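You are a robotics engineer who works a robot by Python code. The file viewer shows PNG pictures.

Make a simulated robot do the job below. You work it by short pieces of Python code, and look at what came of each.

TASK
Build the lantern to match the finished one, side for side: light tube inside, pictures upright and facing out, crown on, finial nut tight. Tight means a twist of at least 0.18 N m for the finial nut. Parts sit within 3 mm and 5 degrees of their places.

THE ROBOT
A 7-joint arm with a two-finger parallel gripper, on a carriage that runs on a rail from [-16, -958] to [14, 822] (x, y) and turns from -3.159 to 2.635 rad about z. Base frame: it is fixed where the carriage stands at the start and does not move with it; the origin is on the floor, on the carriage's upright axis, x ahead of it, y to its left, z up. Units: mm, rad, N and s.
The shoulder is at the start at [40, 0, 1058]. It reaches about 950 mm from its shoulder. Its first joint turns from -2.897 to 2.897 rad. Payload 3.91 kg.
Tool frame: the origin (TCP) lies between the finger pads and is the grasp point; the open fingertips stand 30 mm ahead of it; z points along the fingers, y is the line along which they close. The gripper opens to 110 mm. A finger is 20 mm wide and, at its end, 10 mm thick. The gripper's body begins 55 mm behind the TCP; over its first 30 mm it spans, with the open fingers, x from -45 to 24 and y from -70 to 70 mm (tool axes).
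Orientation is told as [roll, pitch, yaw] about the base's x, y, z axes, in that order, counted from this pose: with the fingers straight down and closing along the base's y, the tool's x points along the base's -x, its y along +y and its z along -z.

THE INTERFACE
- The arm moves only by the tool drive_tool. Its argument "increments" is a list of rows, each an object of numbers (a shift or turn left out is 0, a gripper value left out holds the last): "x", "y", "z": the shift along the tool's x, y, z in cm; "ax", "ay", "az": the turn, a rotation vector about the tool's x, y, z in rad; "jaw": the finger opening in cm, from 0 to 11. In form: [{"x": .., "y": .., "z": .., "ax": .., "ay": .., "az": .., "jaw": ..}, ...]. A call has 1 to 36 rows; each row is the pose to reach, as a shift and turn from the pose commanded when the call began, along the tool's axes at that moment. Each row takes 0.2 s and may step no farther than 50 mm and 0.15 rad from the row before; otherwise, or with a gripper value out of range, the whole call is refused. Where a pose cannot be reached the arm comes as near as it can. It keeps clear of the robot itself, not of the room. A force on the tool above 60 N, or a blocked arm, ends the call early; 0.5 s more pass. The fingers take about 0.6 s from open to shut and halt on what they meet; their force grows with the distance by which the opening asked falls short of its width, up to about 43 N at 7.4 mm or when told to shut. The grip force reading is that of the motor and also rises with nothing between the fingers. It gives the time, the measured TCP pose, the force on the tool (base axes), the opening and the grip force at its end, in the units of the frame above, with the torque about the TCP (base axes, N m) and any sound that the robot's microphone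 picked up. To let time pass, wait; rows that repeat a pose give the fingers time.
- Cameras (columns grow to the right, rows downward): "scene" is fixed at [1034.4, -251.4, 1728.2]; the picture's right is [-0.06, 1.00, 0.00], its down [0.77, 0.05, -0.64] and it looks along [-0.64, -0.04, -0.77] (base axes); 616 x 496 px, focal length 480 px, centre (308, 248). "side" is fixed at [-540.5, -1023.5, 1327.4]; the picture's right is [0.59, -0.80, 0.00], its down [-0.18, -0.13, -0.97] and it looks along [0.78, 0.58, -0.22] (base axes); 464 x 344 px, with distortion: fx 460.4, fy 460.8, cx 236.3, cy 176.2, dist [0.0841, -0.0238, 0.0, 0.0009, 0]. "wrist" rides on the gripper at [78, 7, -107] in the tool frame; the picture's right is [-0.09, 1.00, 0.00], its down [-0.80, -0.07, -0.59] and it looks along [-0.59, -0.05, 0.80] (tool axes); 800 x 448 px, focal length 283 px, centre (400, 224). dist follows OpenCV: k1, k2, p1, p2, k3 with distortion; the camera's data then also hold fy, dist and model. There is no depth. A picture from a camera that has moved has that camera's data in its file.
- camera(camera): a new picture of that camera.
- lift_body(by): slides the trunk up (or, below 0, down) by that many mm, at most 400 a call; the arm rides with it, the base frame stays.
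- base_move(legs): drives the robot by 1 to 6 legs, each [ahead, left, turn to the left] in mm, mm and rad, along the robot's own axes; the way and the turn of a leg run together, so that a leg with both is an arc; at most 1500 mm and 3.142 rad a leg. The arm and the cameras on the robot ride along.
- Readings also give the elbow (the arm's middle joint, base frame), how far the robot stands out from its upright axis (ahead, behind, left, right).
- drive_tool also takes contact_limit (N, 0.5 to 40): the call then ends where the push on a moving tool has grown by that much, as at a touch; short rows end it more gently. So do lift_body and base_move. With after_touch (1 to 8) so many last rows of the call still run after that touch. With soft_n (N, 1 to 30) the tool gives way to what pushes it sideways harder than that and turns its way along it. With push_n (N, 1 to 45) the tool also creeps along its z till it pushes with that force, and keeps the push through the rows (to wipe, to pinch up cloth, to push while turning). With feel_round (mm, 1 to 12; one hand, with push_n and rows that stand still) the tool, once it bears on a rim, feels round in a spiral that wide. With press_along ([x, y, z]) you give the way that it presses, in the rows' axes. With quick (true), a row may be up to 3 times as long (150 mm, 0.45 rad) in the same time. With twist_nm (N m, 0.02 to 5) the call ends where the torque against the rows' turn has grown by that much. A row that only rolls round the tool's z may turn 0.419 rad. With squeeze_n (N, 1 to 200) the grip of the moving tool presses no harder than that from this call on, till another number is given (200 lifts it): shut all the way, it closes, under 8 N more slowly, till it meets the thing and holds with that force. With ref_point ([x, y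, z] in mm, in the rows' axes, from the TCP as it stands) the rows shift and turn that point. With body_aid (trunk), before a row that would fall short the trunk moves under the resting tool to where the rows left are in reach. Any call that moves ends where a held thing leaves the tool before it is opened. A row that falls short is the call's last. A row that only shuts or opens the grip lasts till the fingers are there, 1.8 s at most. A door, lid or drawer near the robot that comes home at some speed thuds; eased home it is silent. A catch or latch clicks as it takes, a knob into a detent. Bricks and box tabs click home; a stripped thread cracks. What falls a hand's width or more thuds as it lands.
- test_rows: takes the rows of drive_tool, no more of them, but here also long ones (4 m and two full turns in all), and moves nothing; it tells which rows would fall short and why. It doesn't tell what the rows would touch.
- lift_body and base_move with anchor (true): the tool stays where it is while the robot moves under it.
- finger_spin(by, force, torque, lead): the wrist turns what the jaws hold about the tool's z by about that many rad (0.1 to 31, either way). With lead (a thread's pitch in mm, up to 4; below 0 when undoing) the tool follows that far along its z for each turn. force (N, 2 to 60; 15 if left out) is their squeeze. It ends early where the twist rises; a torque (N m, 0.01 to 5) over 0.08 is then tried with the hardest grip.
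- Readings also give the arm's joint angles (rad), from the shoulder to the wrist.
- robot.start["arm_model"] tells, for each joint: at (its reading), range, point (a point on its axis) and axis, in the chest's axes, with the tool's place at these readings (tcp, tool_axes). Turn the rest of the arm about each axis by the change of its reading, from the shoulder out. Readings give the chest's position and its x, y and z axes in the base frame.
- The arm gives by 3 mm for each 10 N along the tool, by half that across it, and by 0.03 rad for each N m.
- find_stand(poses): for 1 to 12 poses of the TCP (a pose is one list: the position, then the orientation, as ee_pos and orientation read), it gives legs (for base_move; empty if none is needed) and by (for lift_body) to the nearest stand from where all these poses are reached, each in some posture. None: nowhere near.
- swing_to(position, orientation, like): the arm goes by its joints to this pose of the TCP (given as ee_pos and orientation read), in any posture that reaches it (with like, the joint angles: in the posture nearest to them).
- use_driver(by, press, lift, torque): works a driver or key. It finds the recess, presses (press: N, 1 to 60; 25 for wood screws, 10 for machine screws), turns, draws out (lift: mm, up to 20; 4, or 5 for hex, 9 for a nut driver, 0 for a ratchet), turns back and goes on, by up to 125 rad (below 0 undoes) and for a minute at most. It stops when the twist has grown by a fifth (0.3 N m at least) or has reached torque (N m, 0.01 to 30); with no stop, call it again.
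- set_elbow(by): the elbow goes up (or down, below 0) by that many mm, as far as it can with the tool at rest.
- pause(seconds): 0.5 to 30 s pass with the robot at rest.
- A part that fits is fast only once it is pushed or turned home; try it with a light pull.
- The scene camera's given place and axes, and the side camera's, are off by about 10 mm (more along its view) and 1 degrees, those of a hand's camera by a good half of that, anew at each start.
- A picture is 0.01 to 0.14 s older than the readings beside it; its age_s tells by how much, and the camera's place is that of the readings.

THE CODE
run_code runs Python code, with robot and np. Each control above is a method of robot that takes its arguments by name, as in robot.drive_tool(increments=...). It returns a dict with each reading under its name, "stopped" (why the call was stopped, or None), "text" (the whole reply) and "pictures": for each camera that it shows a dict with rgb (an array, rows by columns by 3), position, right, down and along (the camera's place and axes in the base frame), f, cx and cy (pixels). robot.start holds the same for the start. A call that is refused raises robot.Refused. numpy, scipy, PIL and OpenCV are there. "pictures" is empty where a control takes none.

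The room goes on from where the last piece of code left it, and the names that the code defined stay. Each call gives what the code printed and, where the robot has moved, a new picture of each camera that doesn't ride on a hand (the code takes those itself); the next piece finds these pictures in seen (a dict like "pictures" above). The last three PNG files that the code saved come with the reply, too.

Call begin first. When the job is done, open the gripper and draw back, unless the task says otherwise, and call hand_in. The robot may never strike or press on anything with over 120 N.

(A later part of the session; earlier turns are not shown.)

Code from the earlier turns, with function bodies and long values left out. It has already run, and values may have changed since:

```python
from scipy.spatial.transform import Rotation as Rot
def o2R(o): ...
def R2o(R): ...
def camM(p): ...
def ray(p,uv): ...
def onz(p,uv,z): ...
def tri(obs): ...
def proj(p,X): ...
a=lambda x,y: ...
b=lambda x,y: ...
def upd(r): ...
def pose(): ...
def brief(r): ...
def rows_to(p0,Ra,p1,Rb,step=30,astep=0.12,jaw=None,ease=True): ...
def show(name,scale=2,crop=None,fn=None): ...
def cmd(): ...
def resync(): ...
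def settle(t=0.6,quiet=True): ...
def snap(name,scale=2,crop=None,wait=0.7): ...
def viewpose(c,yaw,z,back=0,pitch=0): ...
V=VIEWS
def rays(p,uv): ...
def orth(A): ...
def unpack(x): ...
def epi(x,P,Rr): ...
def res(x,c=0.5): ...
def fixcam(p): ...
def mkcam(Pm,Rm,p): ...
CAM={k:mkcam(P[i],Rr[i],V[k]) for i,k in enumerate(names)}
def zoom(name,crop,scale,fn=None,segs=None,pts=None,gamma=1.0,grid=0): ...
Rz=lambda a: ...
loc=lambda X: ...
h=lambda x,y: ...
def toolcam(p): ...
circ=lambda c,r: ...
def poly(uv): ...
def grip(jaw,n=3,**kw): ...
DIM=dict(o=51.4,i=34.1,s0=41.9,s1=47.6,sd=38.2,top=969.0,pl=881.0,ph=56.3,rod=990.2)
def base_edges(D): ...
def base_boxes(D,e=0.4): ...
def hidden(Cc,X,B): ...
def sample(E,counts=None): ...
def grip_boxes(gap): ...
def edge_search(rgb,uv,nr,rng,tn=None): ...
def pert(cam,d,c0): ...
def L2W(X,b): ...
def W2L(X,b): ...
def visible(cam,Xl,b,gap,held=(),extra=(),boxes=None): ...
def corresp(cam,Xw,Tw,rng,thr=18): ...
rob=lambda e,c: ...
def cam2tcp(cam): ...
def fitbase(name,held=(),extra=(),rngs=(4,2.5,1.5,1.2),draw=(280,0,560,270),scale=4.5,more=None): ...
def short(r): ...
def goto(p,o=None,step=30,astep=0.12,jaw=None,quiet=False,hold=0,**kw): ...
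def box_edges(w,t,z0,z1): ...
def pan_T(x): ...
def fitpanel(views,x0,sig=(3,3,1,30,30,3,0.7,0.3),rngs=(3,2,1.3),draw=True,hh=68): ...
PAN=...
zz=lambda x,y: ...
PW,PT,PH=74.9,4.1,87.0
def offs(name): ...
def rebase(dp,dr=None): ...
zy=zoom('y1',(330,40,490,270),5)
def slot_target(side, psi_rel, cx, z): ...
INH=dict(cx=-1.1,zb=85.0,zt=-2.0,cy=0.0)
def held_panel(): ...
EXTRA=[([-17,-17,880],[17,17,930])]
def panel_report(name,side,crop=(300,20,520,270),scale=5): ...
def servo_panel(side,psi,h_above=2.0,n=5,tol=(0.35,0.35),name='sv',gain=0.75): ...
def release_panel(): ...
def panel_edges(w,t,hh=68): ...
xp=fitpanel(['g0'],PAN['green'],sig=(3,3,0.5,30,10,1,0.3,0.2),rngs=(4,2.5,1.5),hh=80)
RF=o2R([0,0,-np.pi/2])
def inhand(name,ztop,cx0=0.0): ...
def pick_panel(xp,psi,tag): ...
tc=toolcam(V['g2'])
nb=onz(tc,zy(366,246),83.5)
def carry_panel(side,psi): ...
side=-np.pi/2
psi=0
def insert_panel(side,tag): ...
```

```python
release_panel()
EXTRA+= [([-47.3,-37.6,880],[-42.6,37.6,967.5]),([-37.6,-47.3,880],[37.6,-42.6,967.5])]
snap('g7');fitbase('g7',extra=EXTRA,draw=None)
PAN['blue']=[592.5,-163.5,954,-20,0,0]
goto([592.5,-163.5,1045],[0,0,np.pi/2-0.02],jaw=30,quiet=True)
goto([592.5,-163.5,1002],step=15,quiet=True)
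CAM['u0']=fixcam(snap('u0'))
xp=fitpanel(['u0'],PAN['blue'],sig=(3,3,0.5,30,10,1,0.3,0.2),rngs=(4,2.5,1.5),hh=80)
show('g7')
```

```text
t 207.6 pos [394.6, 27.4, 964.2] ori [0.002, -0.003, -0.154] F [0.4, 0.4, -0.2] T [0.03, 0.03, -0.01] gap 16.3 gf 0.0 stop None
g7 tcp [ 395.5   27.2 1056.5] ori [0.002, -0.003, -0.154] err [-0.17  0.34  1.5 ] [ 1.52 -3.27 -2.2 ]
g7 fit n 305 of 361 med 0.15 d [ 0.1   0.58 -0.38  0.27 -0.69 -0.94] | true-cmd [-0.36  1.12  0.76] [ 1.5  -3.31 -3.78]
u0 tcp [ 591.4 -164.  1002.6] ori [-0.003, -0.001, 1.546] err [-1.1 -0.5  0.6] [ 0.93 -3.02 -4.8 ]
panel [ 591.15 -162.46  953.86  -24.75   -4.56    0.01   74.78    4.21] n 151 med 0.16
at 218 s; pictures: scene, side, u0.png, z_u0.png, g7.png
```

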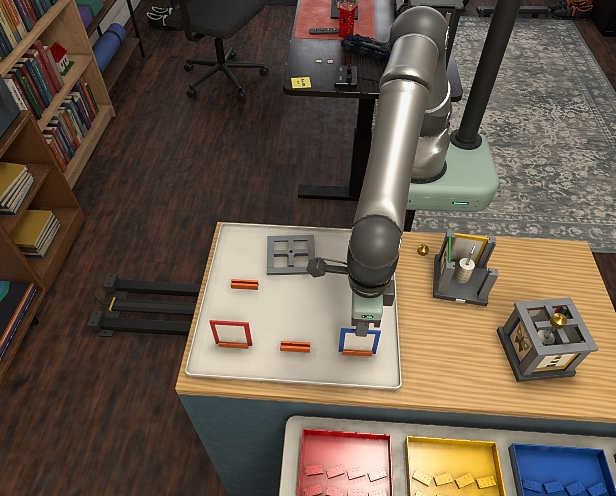

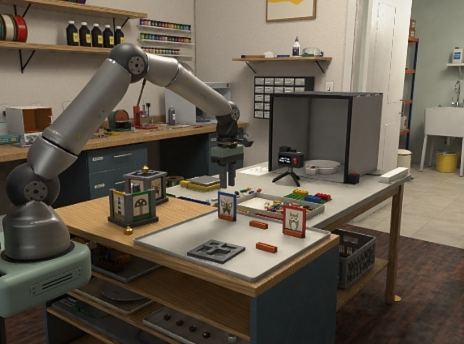

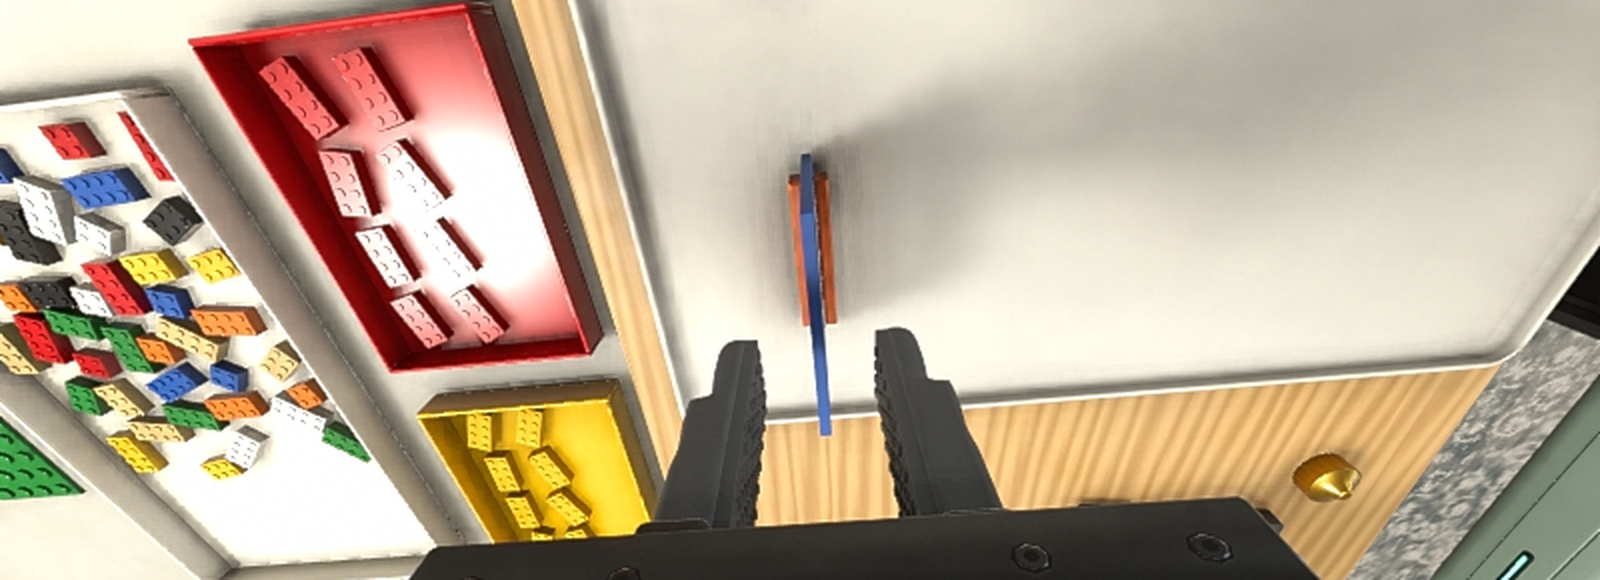

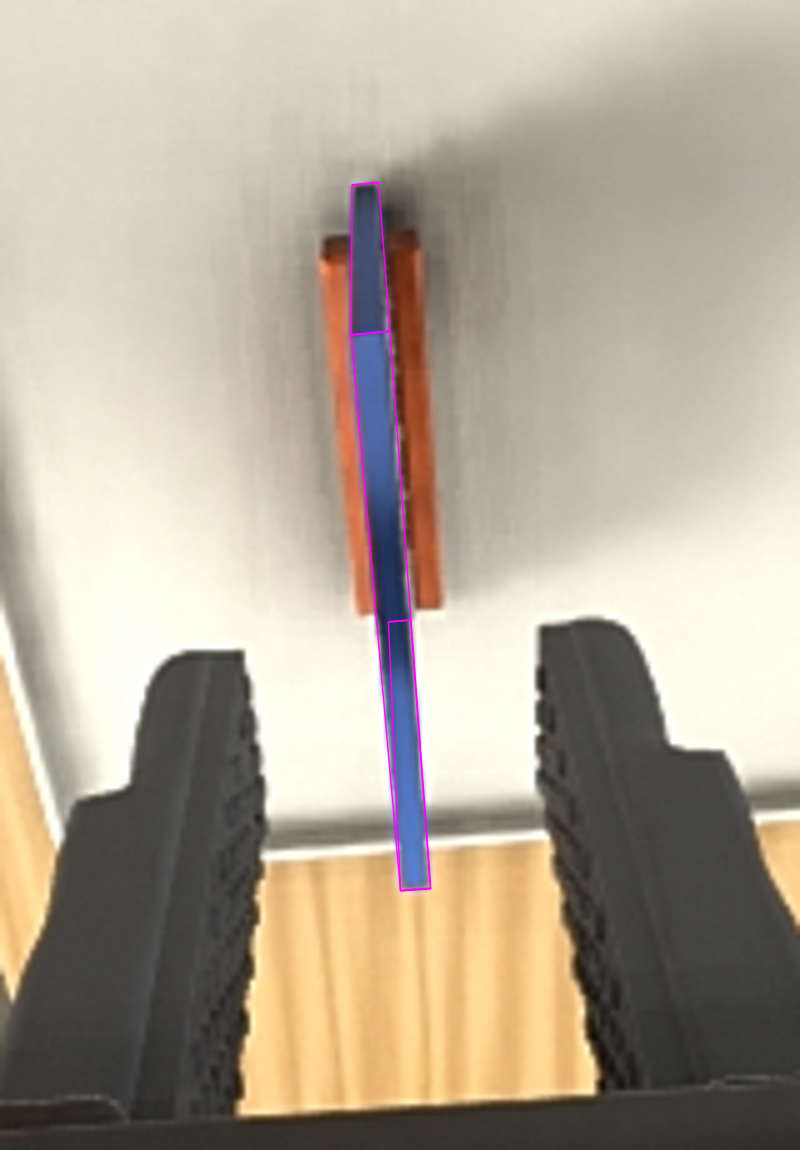

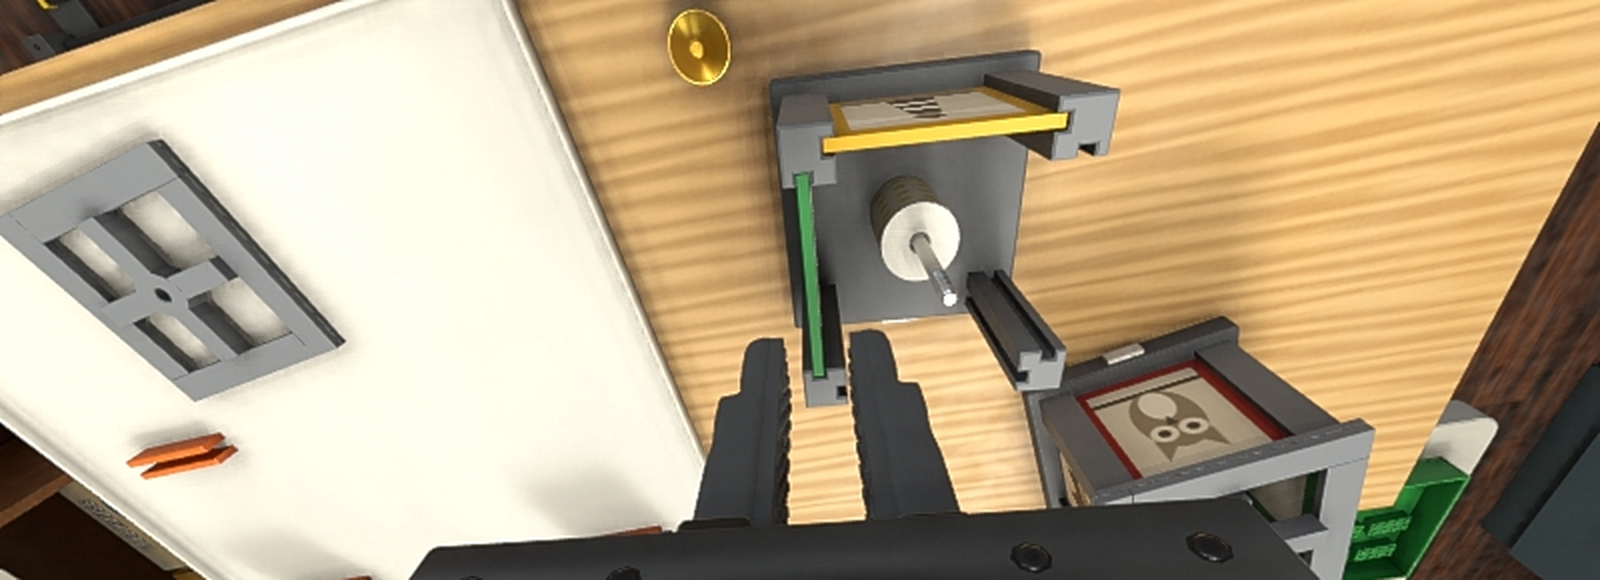

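```python
pick_panel(xp,np.pi/2,'u')
```

```text
offs [-1.36 -0.83  1.21] [ 1.44 -3.29 -6.9 ]
u1 tcp [ 591.9 -162.   953.6] ori [-0.003, -0.002, 1.543] err [-0.2  -0.13  2.1 ] [ 1.93 -3.05 -6.5 ]
panel top in tool [ 0.84 -0.32 -0.53]
t 221.5 pos [592.1, -161.9, 953.7] ori [-0.002, -0.001, 1.547] F [-0.1, -0.3, -0.4] T [0.0, -0.01, -0.05] gap 3.0 gf 26.6 stop None
t 224.4 pos [590.1, -161.9, 981.6] ori [0.0, -0.001, 1.547] F [-0.1, 0.1, -0.7] T [0.02, 0.01, 0.03] gap 3.0 gf 26.3 stop None
u2 tcp [ 590.1 -161.9  981.4] ori [0.0, -0.001, 1.547] err [-2.   -0.03 -0.1 ] [ 1.   -0.02 -2.5 ]
panel [-0.13  1.29  1.55 -1.63  1.89  0.26 74.9   3.99] n 59 med 0.16
{'cx': np.float64(1.3161339117571869), 'zb': np.float64(85.44853647057562), 'zt': np.float64(-1.5513051525766357), 'cy': np.float64(-0.29199284630261746)}
at 225 s; pictures: scene, side, u1.png, u2.png, z_u2_h.png
```

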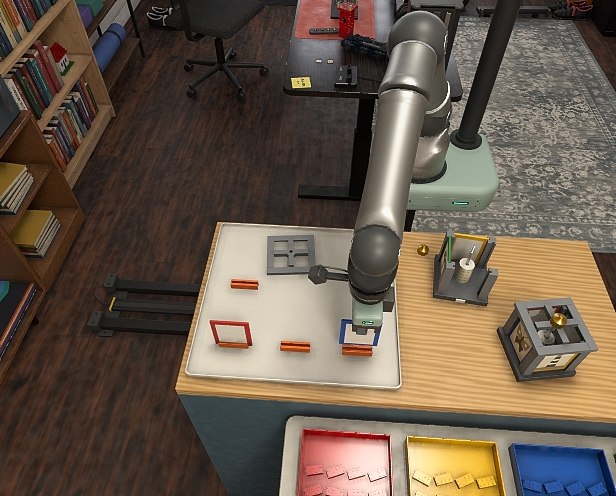

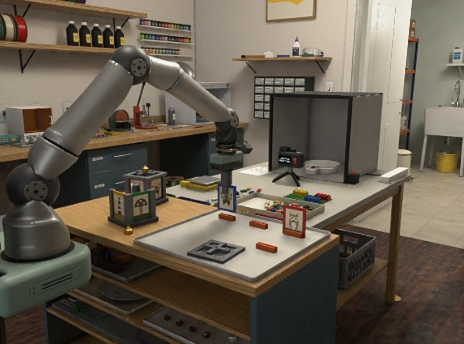

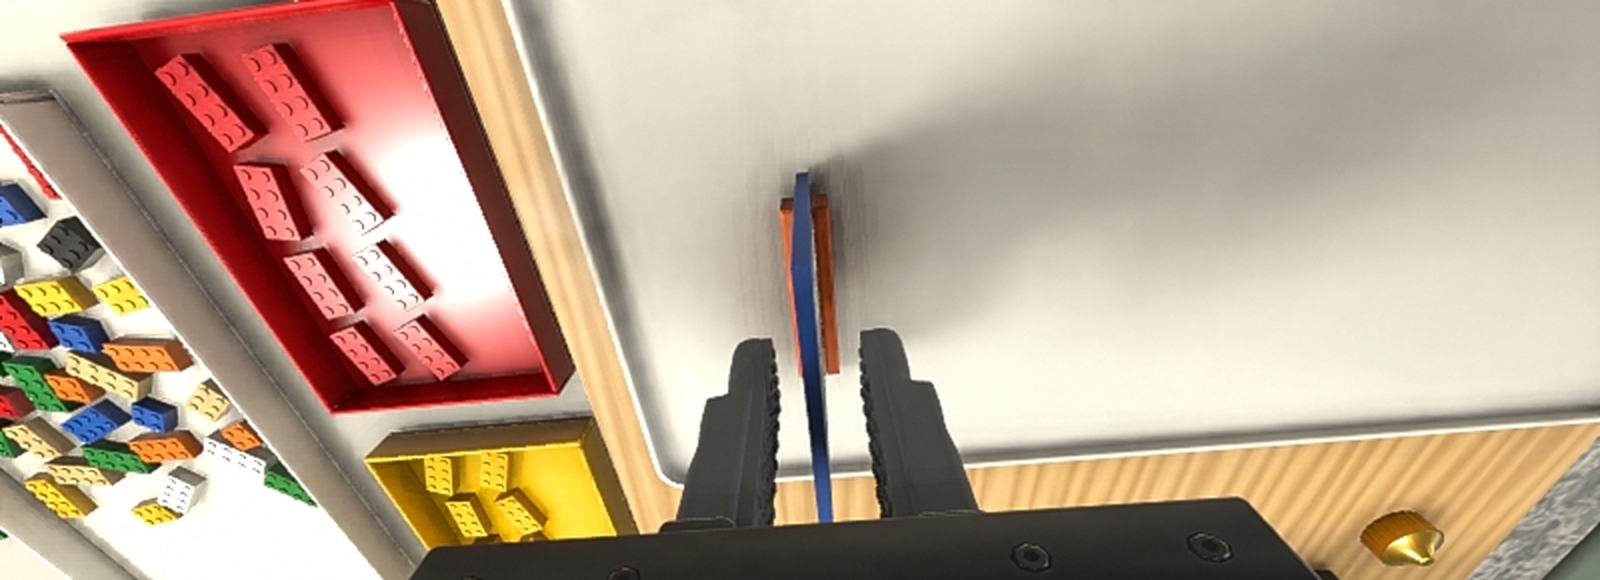

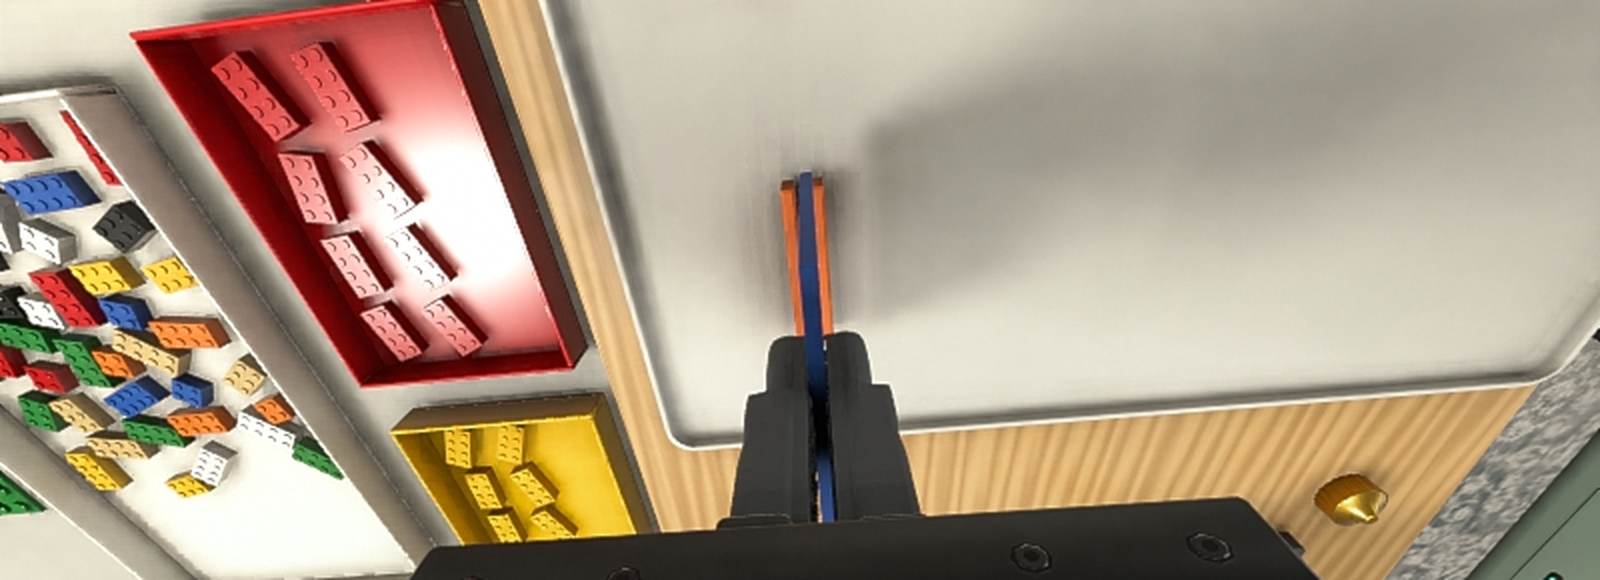

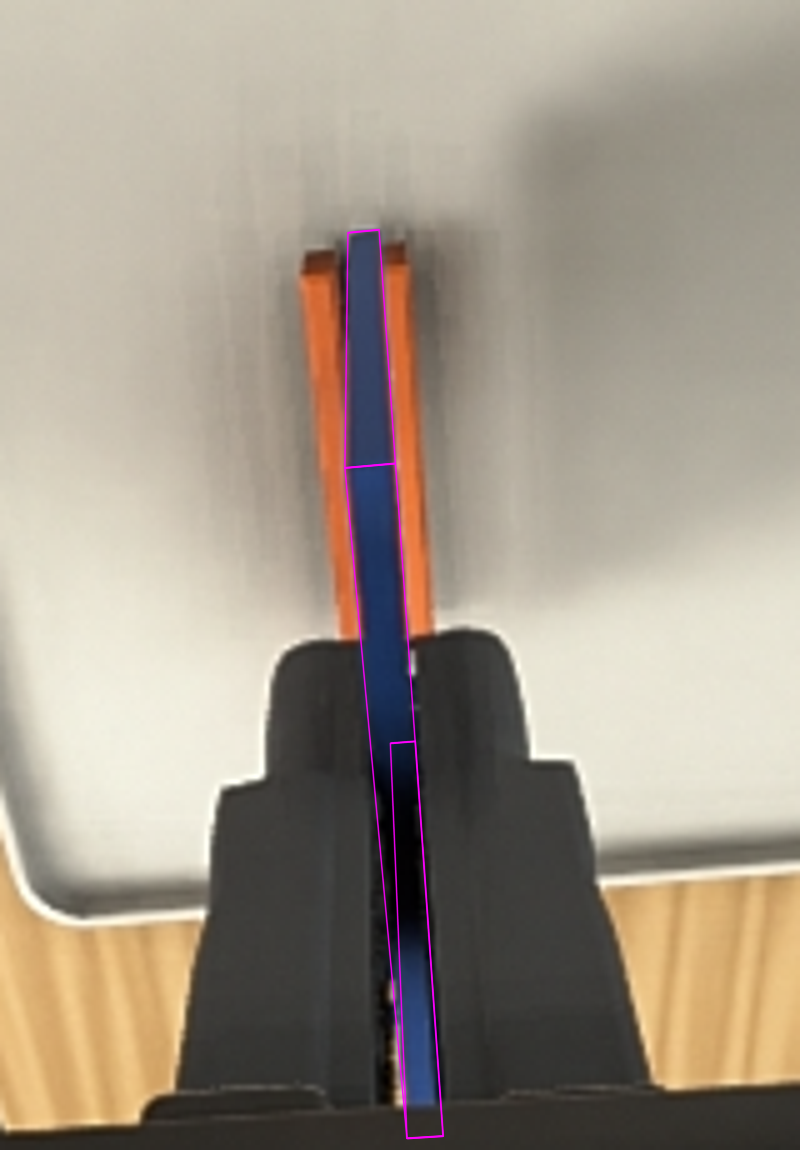

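```python
INH['cy']=-0.15
side=np.pi/2;psi=0
carry_panel(side,psi)
ok=servo_panel(side,psi,n=5,tol=(0.5,0.5),gain=0.6)
```

```text
sv tcp [ 411.1  115.7 1059.7] ori [0.0, 0.005, -0.149] err [ 0.97 -0.07 -0.35] [0.75 4.94 2.8 ]
sv fit n 204 of 286 med 0.13 d [-0.41  0.3   0.52 -0.59 -0.42  0.76] | true-cmd [ 0.53 -0.14  0.52] [0.06 5.32 0.82]
 bottom ends (out-slot, along, z-top): [[-0.31, 37.35, 6.72], [-0.24, -37.55, 6.33]] err [-0.28 -0.1 ] tool z lean [-0.75  5.26]
sv tcp [ 411.7  114.7 1055.6] ori [0.0, 0.005, -0.149] err [ 1.61 -1.25  0.08] [0.75 4.94 2.8 ]
sv fit n 203 of 284 med 0.13 d [ 0.25  0.24  0.66 -0.51 -0.26 -1.11] | true-cmd [ 0.75 -0.42  1.  ] [0.15 5.74 1.12]
 bottom ends (out-slot, along, z-top): [[-0.39, 37.19, 2.69], [-0.31, -37.71, 2.27]] err [-0.35 -0.26] tool z lean [-0.72  5.69]
aligned
at 235 s; pictures: scene, side, sv.png, z_sv.png
```

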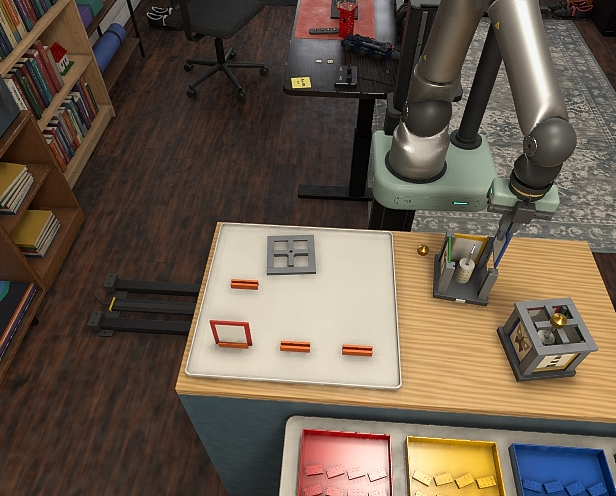

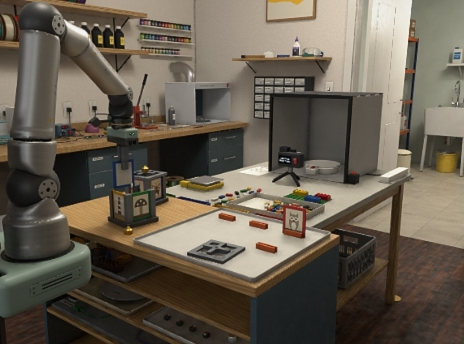

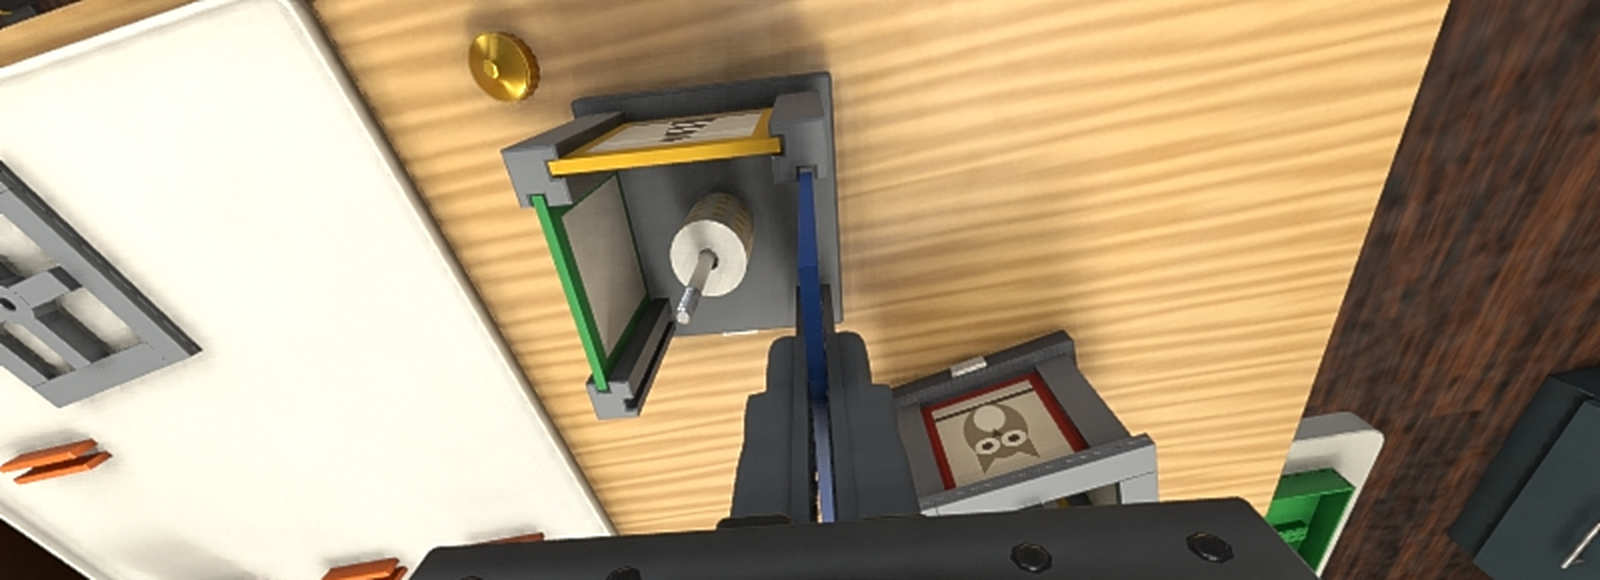

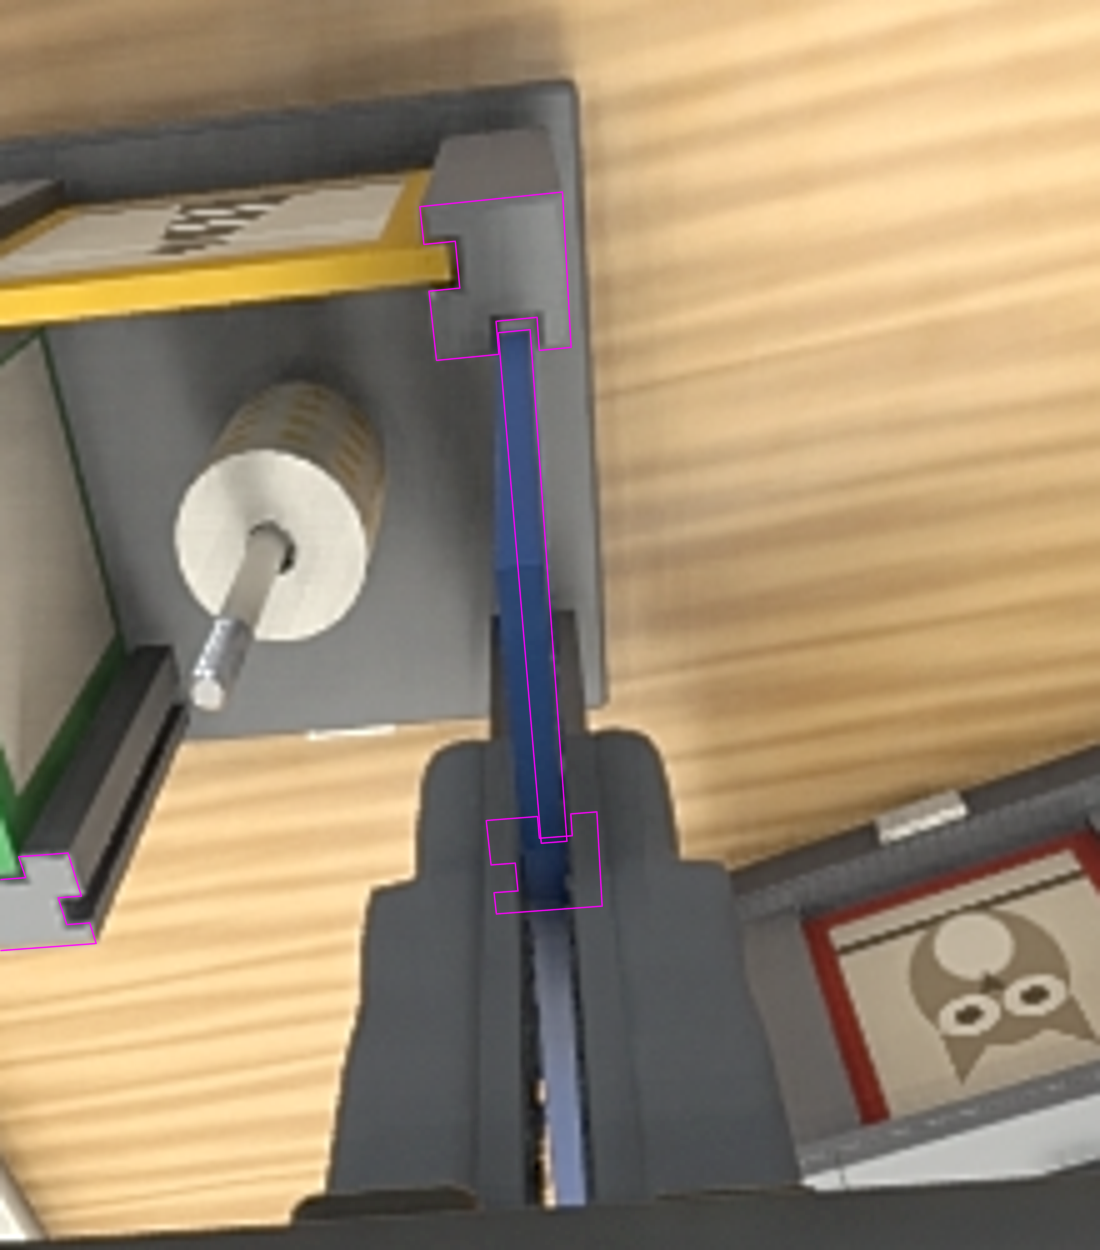

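```python
insert_panel(side,'u')
```

```text
t 237.7 pos [410.3, 115.2, 1046.4] ori [0.0, 0.005, -0.149] F [-0.7, 0.4, 0.5] T [-0.04, 0.01, 0.0] gap 3.0 gf 26.6 stop None
u5 tcp [ 410.2  115.2 1046.4] ori [0.0, 0.005, -0.149] err [ 0.11 -0.75  0.88] [0.75 4.94 2.8 ]
u5 fit n 187 of 274 med 0.12 d [ 0.35 -0.27 -0.92 -0.22  0.01 -0.75] | true-cmd [ 0.07 -0.49  0.71] [1.36 4.83 1.07]
 bottom ends (out-slot, along, z-top): [[-0.44, 37.79, -7.62], [-0.36, -37.11, -7.99]] err [-0.4   0.34] tool z lean [0.61 4.98]
t 243.0 pos [410.8, 115.9, 972.7] ori [0.0, 0.005, -0.149] F [-3.5, 2.5, 1.9] T [0.01, -0.01, -0.04] gap 3.0 gf 26.4 stop None
t 245.5 pos [410.3, 115.9, 966.1] ori [0.0, 0.005, -0.149] F [-0.7, -0.4, 0.9] T [0.03, -0.01, -0.04] gap 3.0 gf 26.0 stop stopped in row 10: the force on the tool changed by as much as was asked; the commanded pose now lies on the row's line, as far along as the tool got
stopped in row 10: the force on the tool changed by as much as was asked; the commanded pose now lies on the row's line, as far along as the tool got
t 246.1 pos [410.3, 115.9, 966.1] ori [0.0, 0.005, -0.149] F [0.2, -0.1, 0.3] T [0.0, -0.03, 0.0] gap 3.0 gf 26.4 stop None
mean force: [0.14, 0.28, 0.43]
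u6 tcp [410.3 115.9 966.1] ori [0.0, 0.005, -0.149] err [ 0.01 -0.22  0.  ] [0.75 4.94 2.8 ]
u6 fit n 139 of 196 med 0.12 d [ 0.9  -0.44  0.05  0.28 -0.27 -1.64] | true-cmd [0.47 0.03 1.57] [ 0.92  4.89 -0.36]
 bottom ends (out-slot, along, z-top): [[0.35, 37.3, -86.18], [0.32, -37.6, -86.55]] err [ 0.33 -0.15] tool z lean [0.17 4.97]
at 246 s; pictures: scene, side, z_u5.png, u6.png, z_u6.png
```

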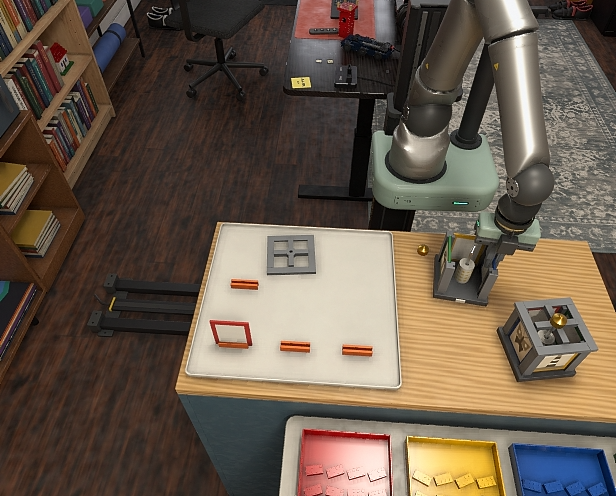

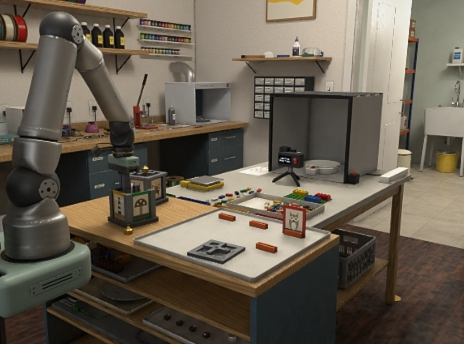

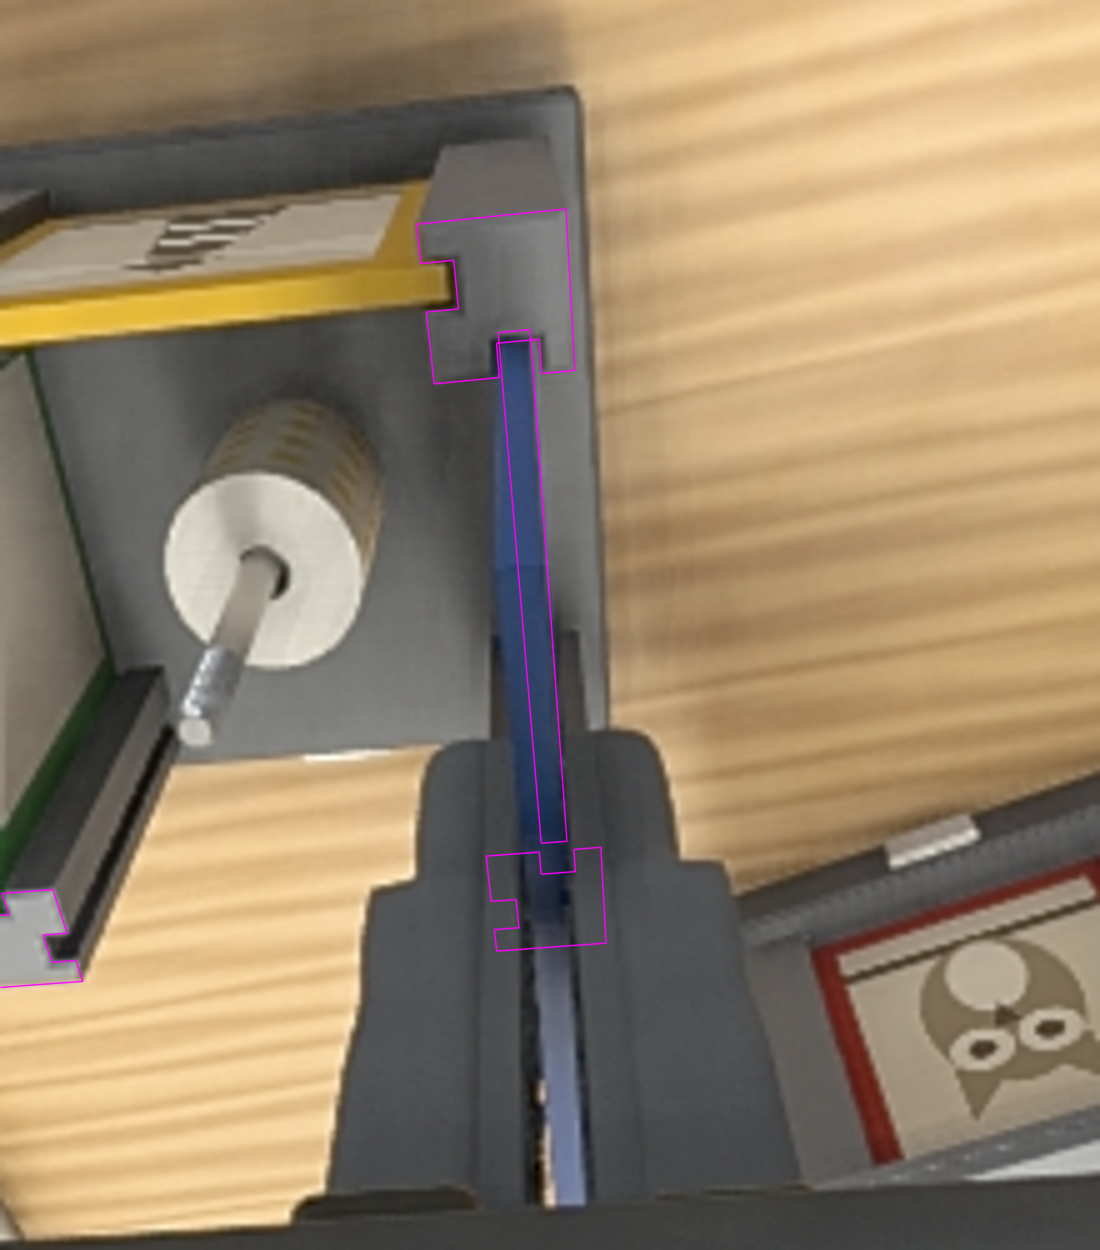

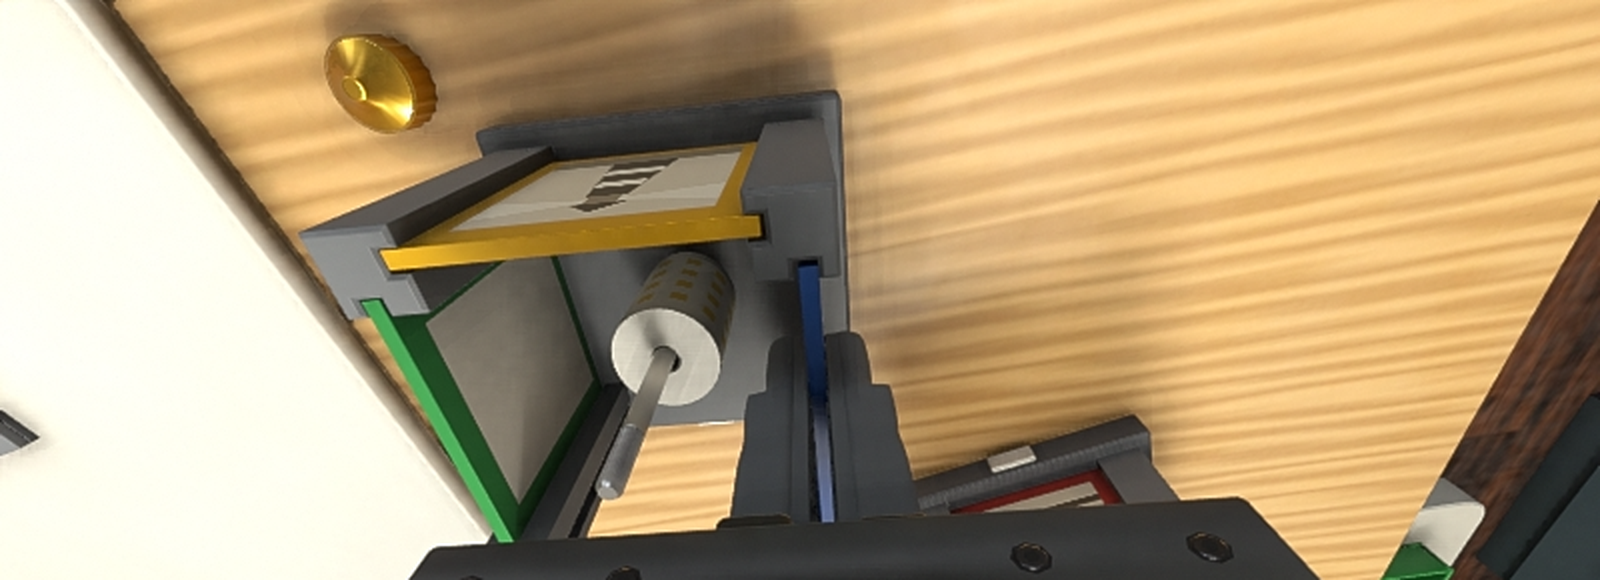

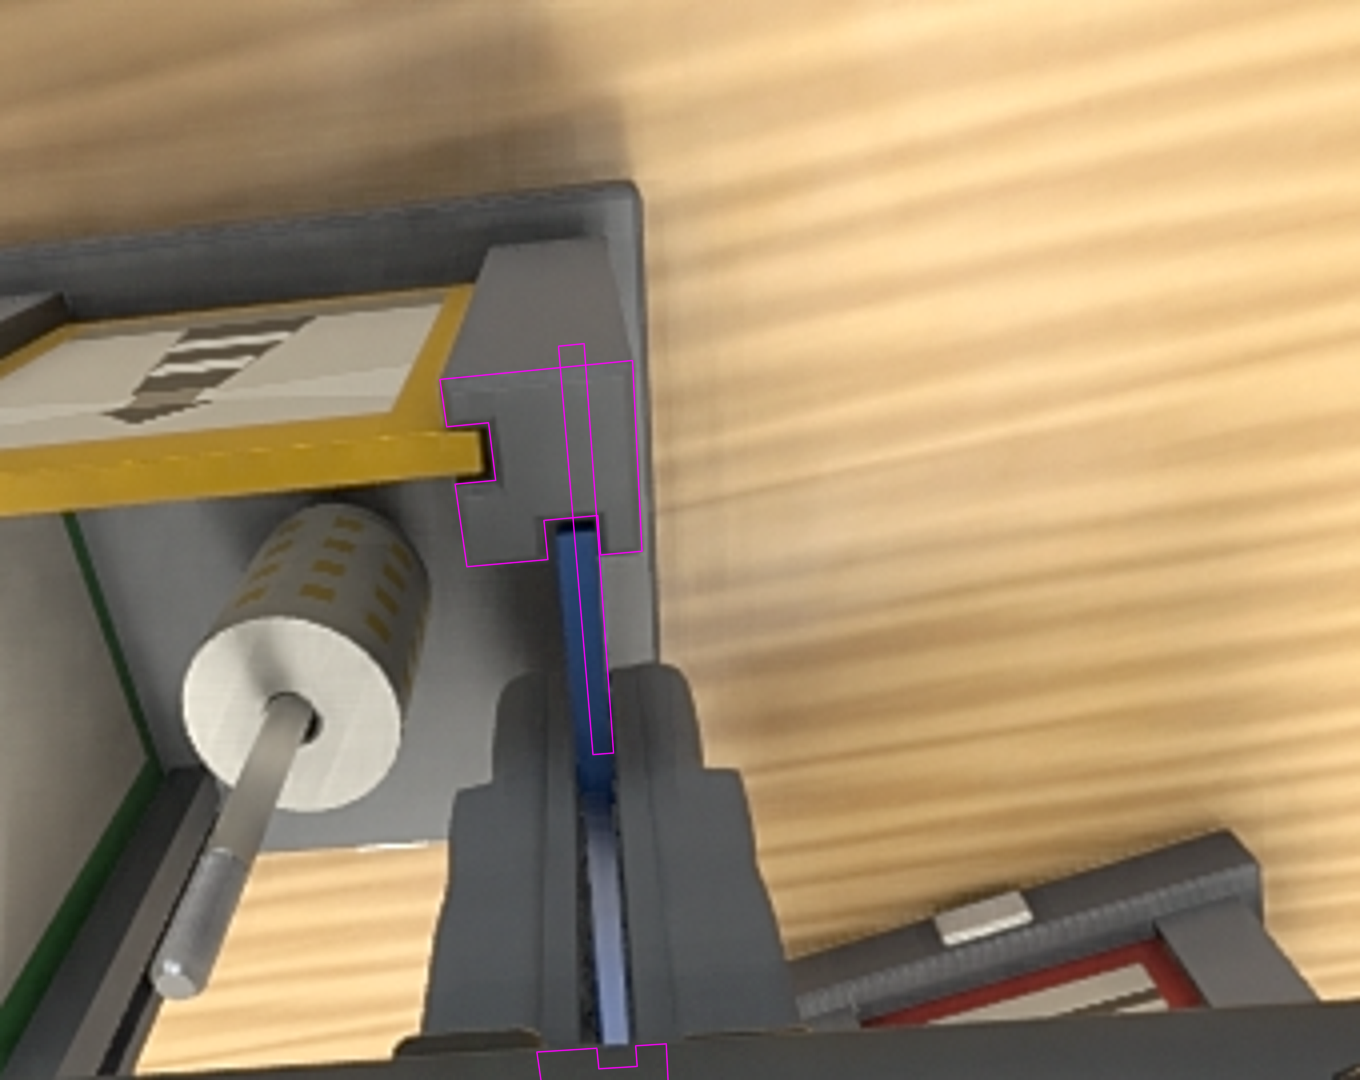

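```python
release_panel()
EXTRA+= [([-37.6,42.6,880],[37.6,47.3,967.5])]
snap('u7');fitbase('u7',extra=EXTRA,draw=None)
PAN['red']=[587.5,-412,954,-20,0,0]
goto([587.5,-412,1045],[0,0,-np.pi/2-0.02],jaw=30,quiet=True)
goto([587.5,-412,1002],step=15,quiet=True)
CAM['r0']=fixcam(snap('r0'))
xp=fitpanel(['r0'],PAN['red'],sig=(3,3,0.5,30,10,1,0.3,0.2),rngs=(4,2.5,1.5),hh=80)
show('u7')
```

```text
t 247.1 pos [410.3, 115.9, 966.1] ori [0.0, 0.005, -0.149] F [1.4, 0.2, -0.4] T [0.03, 0.01, 0.01] gap 16.3 gf 0.1 stop None
u7 tcp [ 410.4  114.2 1056.8] ori [0.0, 0.005, -0.149] err [ 0.11 -1.92  1.8 ] [0.75 4.94 2.8 ]
u7 fit n 256 of 347 med 0.14 d [ 0.09  0.46 -0.96  0.72 -0.66 -0.22] | true-cmd [-0.34 -1.51  1.79] [0.63 4.35 1.09]
r0 tcp [ 584.4 -410.7 1002.7] ori [-0.003, -0.008, -1.591] err [-3.1  1.3  0.7] [-7.94  3.16 -0.22]
panel [ 586.5  -412.86  953.95  -16.69    1.72   -0.14   74.91    3.77] n 134 med 0.09
at 258 s; pictures: scene, side, r0.png, z_r0.png, u7.png
```

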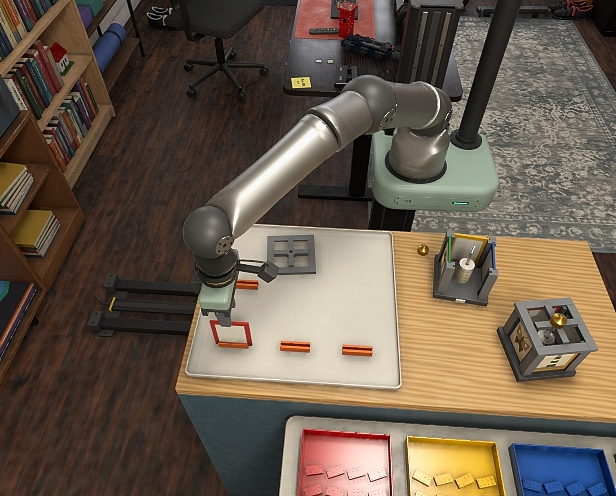

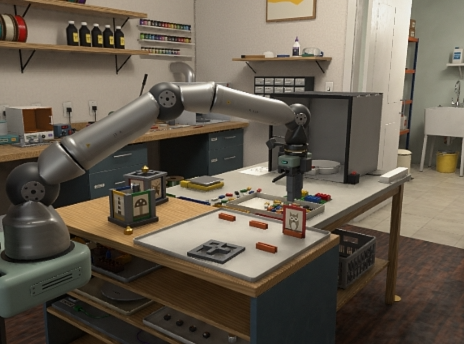

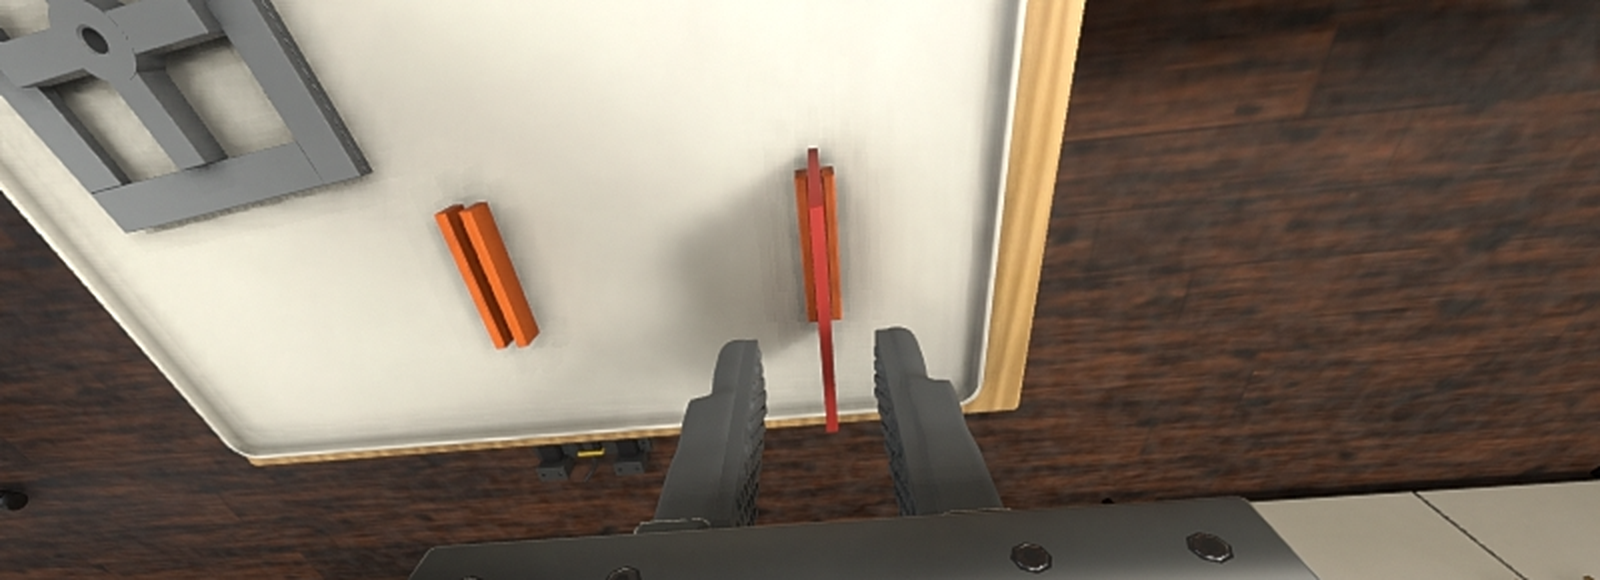

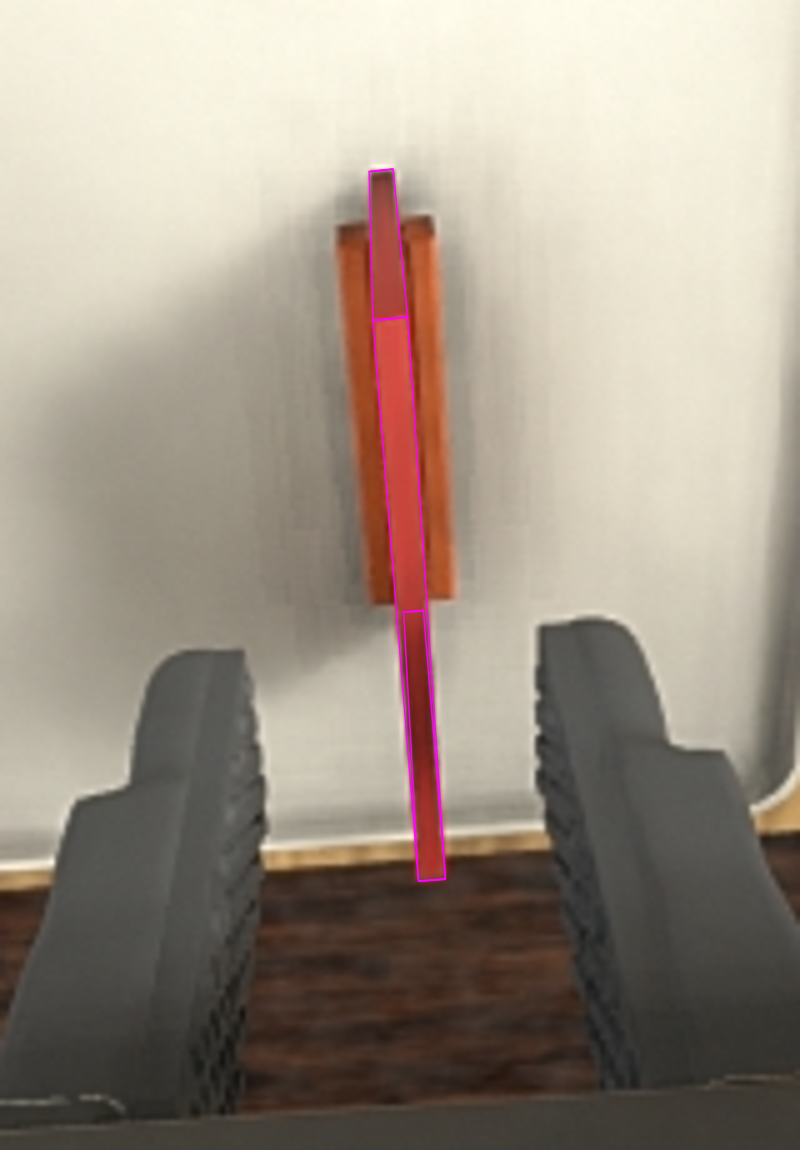

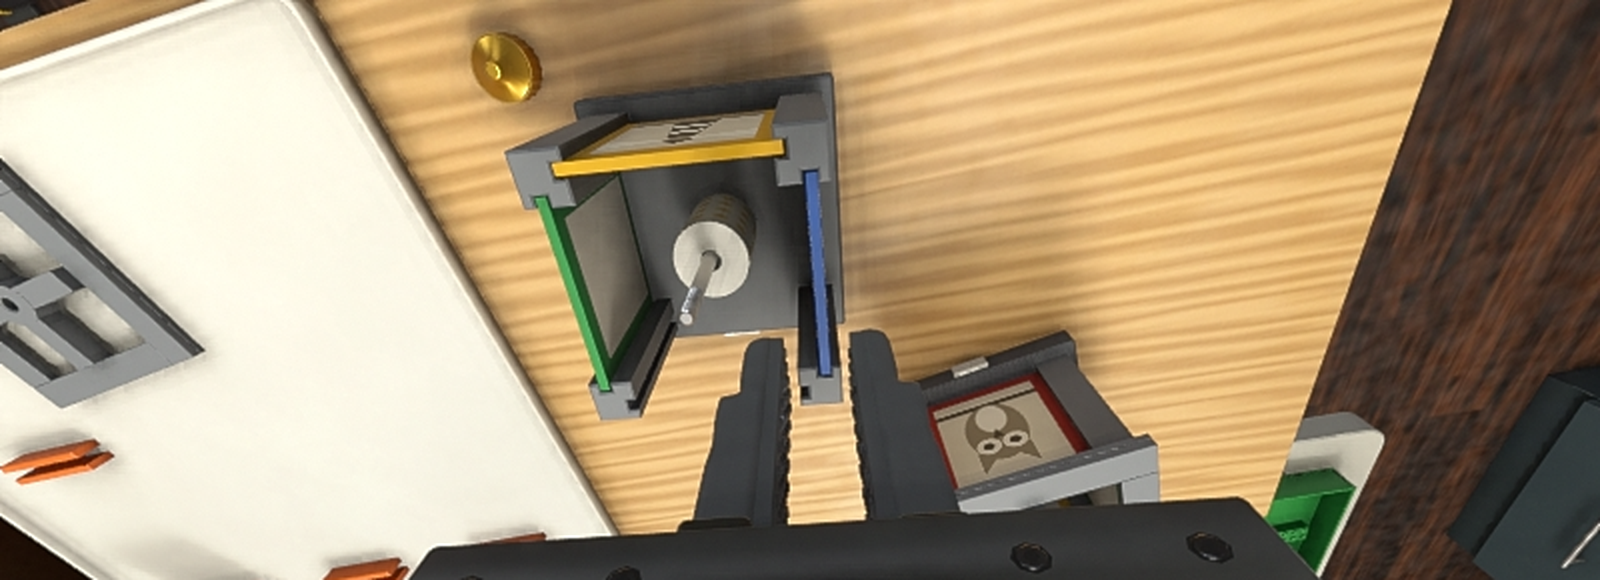

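```python
def pick_panel(xp,psi,tag):
    dp,dr=offs(tag+'0');print('offs',dp,dr*1000)
    Rb=Rot.from_rotvec(-0.5*dr).as_matrix()@o2R([0,0,psi+xp[3]/1000])
    goto(np.array([xp[0],xp[1],951.5])-np.r_[dp[:2]*0.6,0],Rb,step=12,jaw=22,hold=1,quiet=True)
    CAM[tag+'1']=fixcam(snap(tag+'1'))
    tp,tR=cam2tcp(CAM[tag+'1']);print('panel top in tool',tR.T@(xp[:3]-tp),R2o(tR)*1000)
    grip(0,squeeze_n=30)
    p_,_=cmd()
    r=goto(p_+[0,0,30],step=3,contact_limit=8)
    snap(tag+'2')
    ztop=954-(0.7*tp[2]+0.3*951.5)
    inhand(tag+'2',ztop,(tR.T@(xp[:3]-tp))[0])
pick_panel(xp,-np.pi/2,'r')
```

```text
offs [-3.26  0.08  1.52] [-6.03  4.84 -0.67]
r1 tcp [ 587.6 -414.2  953.6] ori [-0.001, 0.001, -1.592] err [-0.86 -1.29  2.1 ] [-1.99  3.41 -4.85]
panel top in tool [ 0.71 -0.58 -0.28] [   -0.4      0.68 -1591.56]
t 261.7 pos [587.7, -414.2, 953.6] ori [-0.001, 0.001, -1.592] F [-0.3, -0.5, -1.7] T [0.0, 0.02, 0.02] gap 3.3 gf 26.3 stop None
t 264.4 pos [588.2, -412.7, 983.0] ori [-0.001, 0.001, -1.592] F [0.8, 0.2, -0.1] T [0.03, -0.02, 0.01] gap 3.3 gf 26.2 stop None
r2 tcp [ 588.2 -412.7  982.8] ori [-0.001, 0.001, -1.592] err [-0.26  0.21  1.3 ] [-1.99  3.41 -4.85]
panel [-0.16  0.99  0.94 -2.09 -3.93 -2.46 74.9   4.05] n 64 med 0.19
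{'cx': np.float64(0.7753976171127227), 'zb': np.float64(86.05759934374588), 'zt': np.float64(-0.9414681224118792), 'cy': np.float64(0.18460923704039806)}
at 265 s; pictures: scene, side, r1.png, r2.png, z_r2_h.png
```

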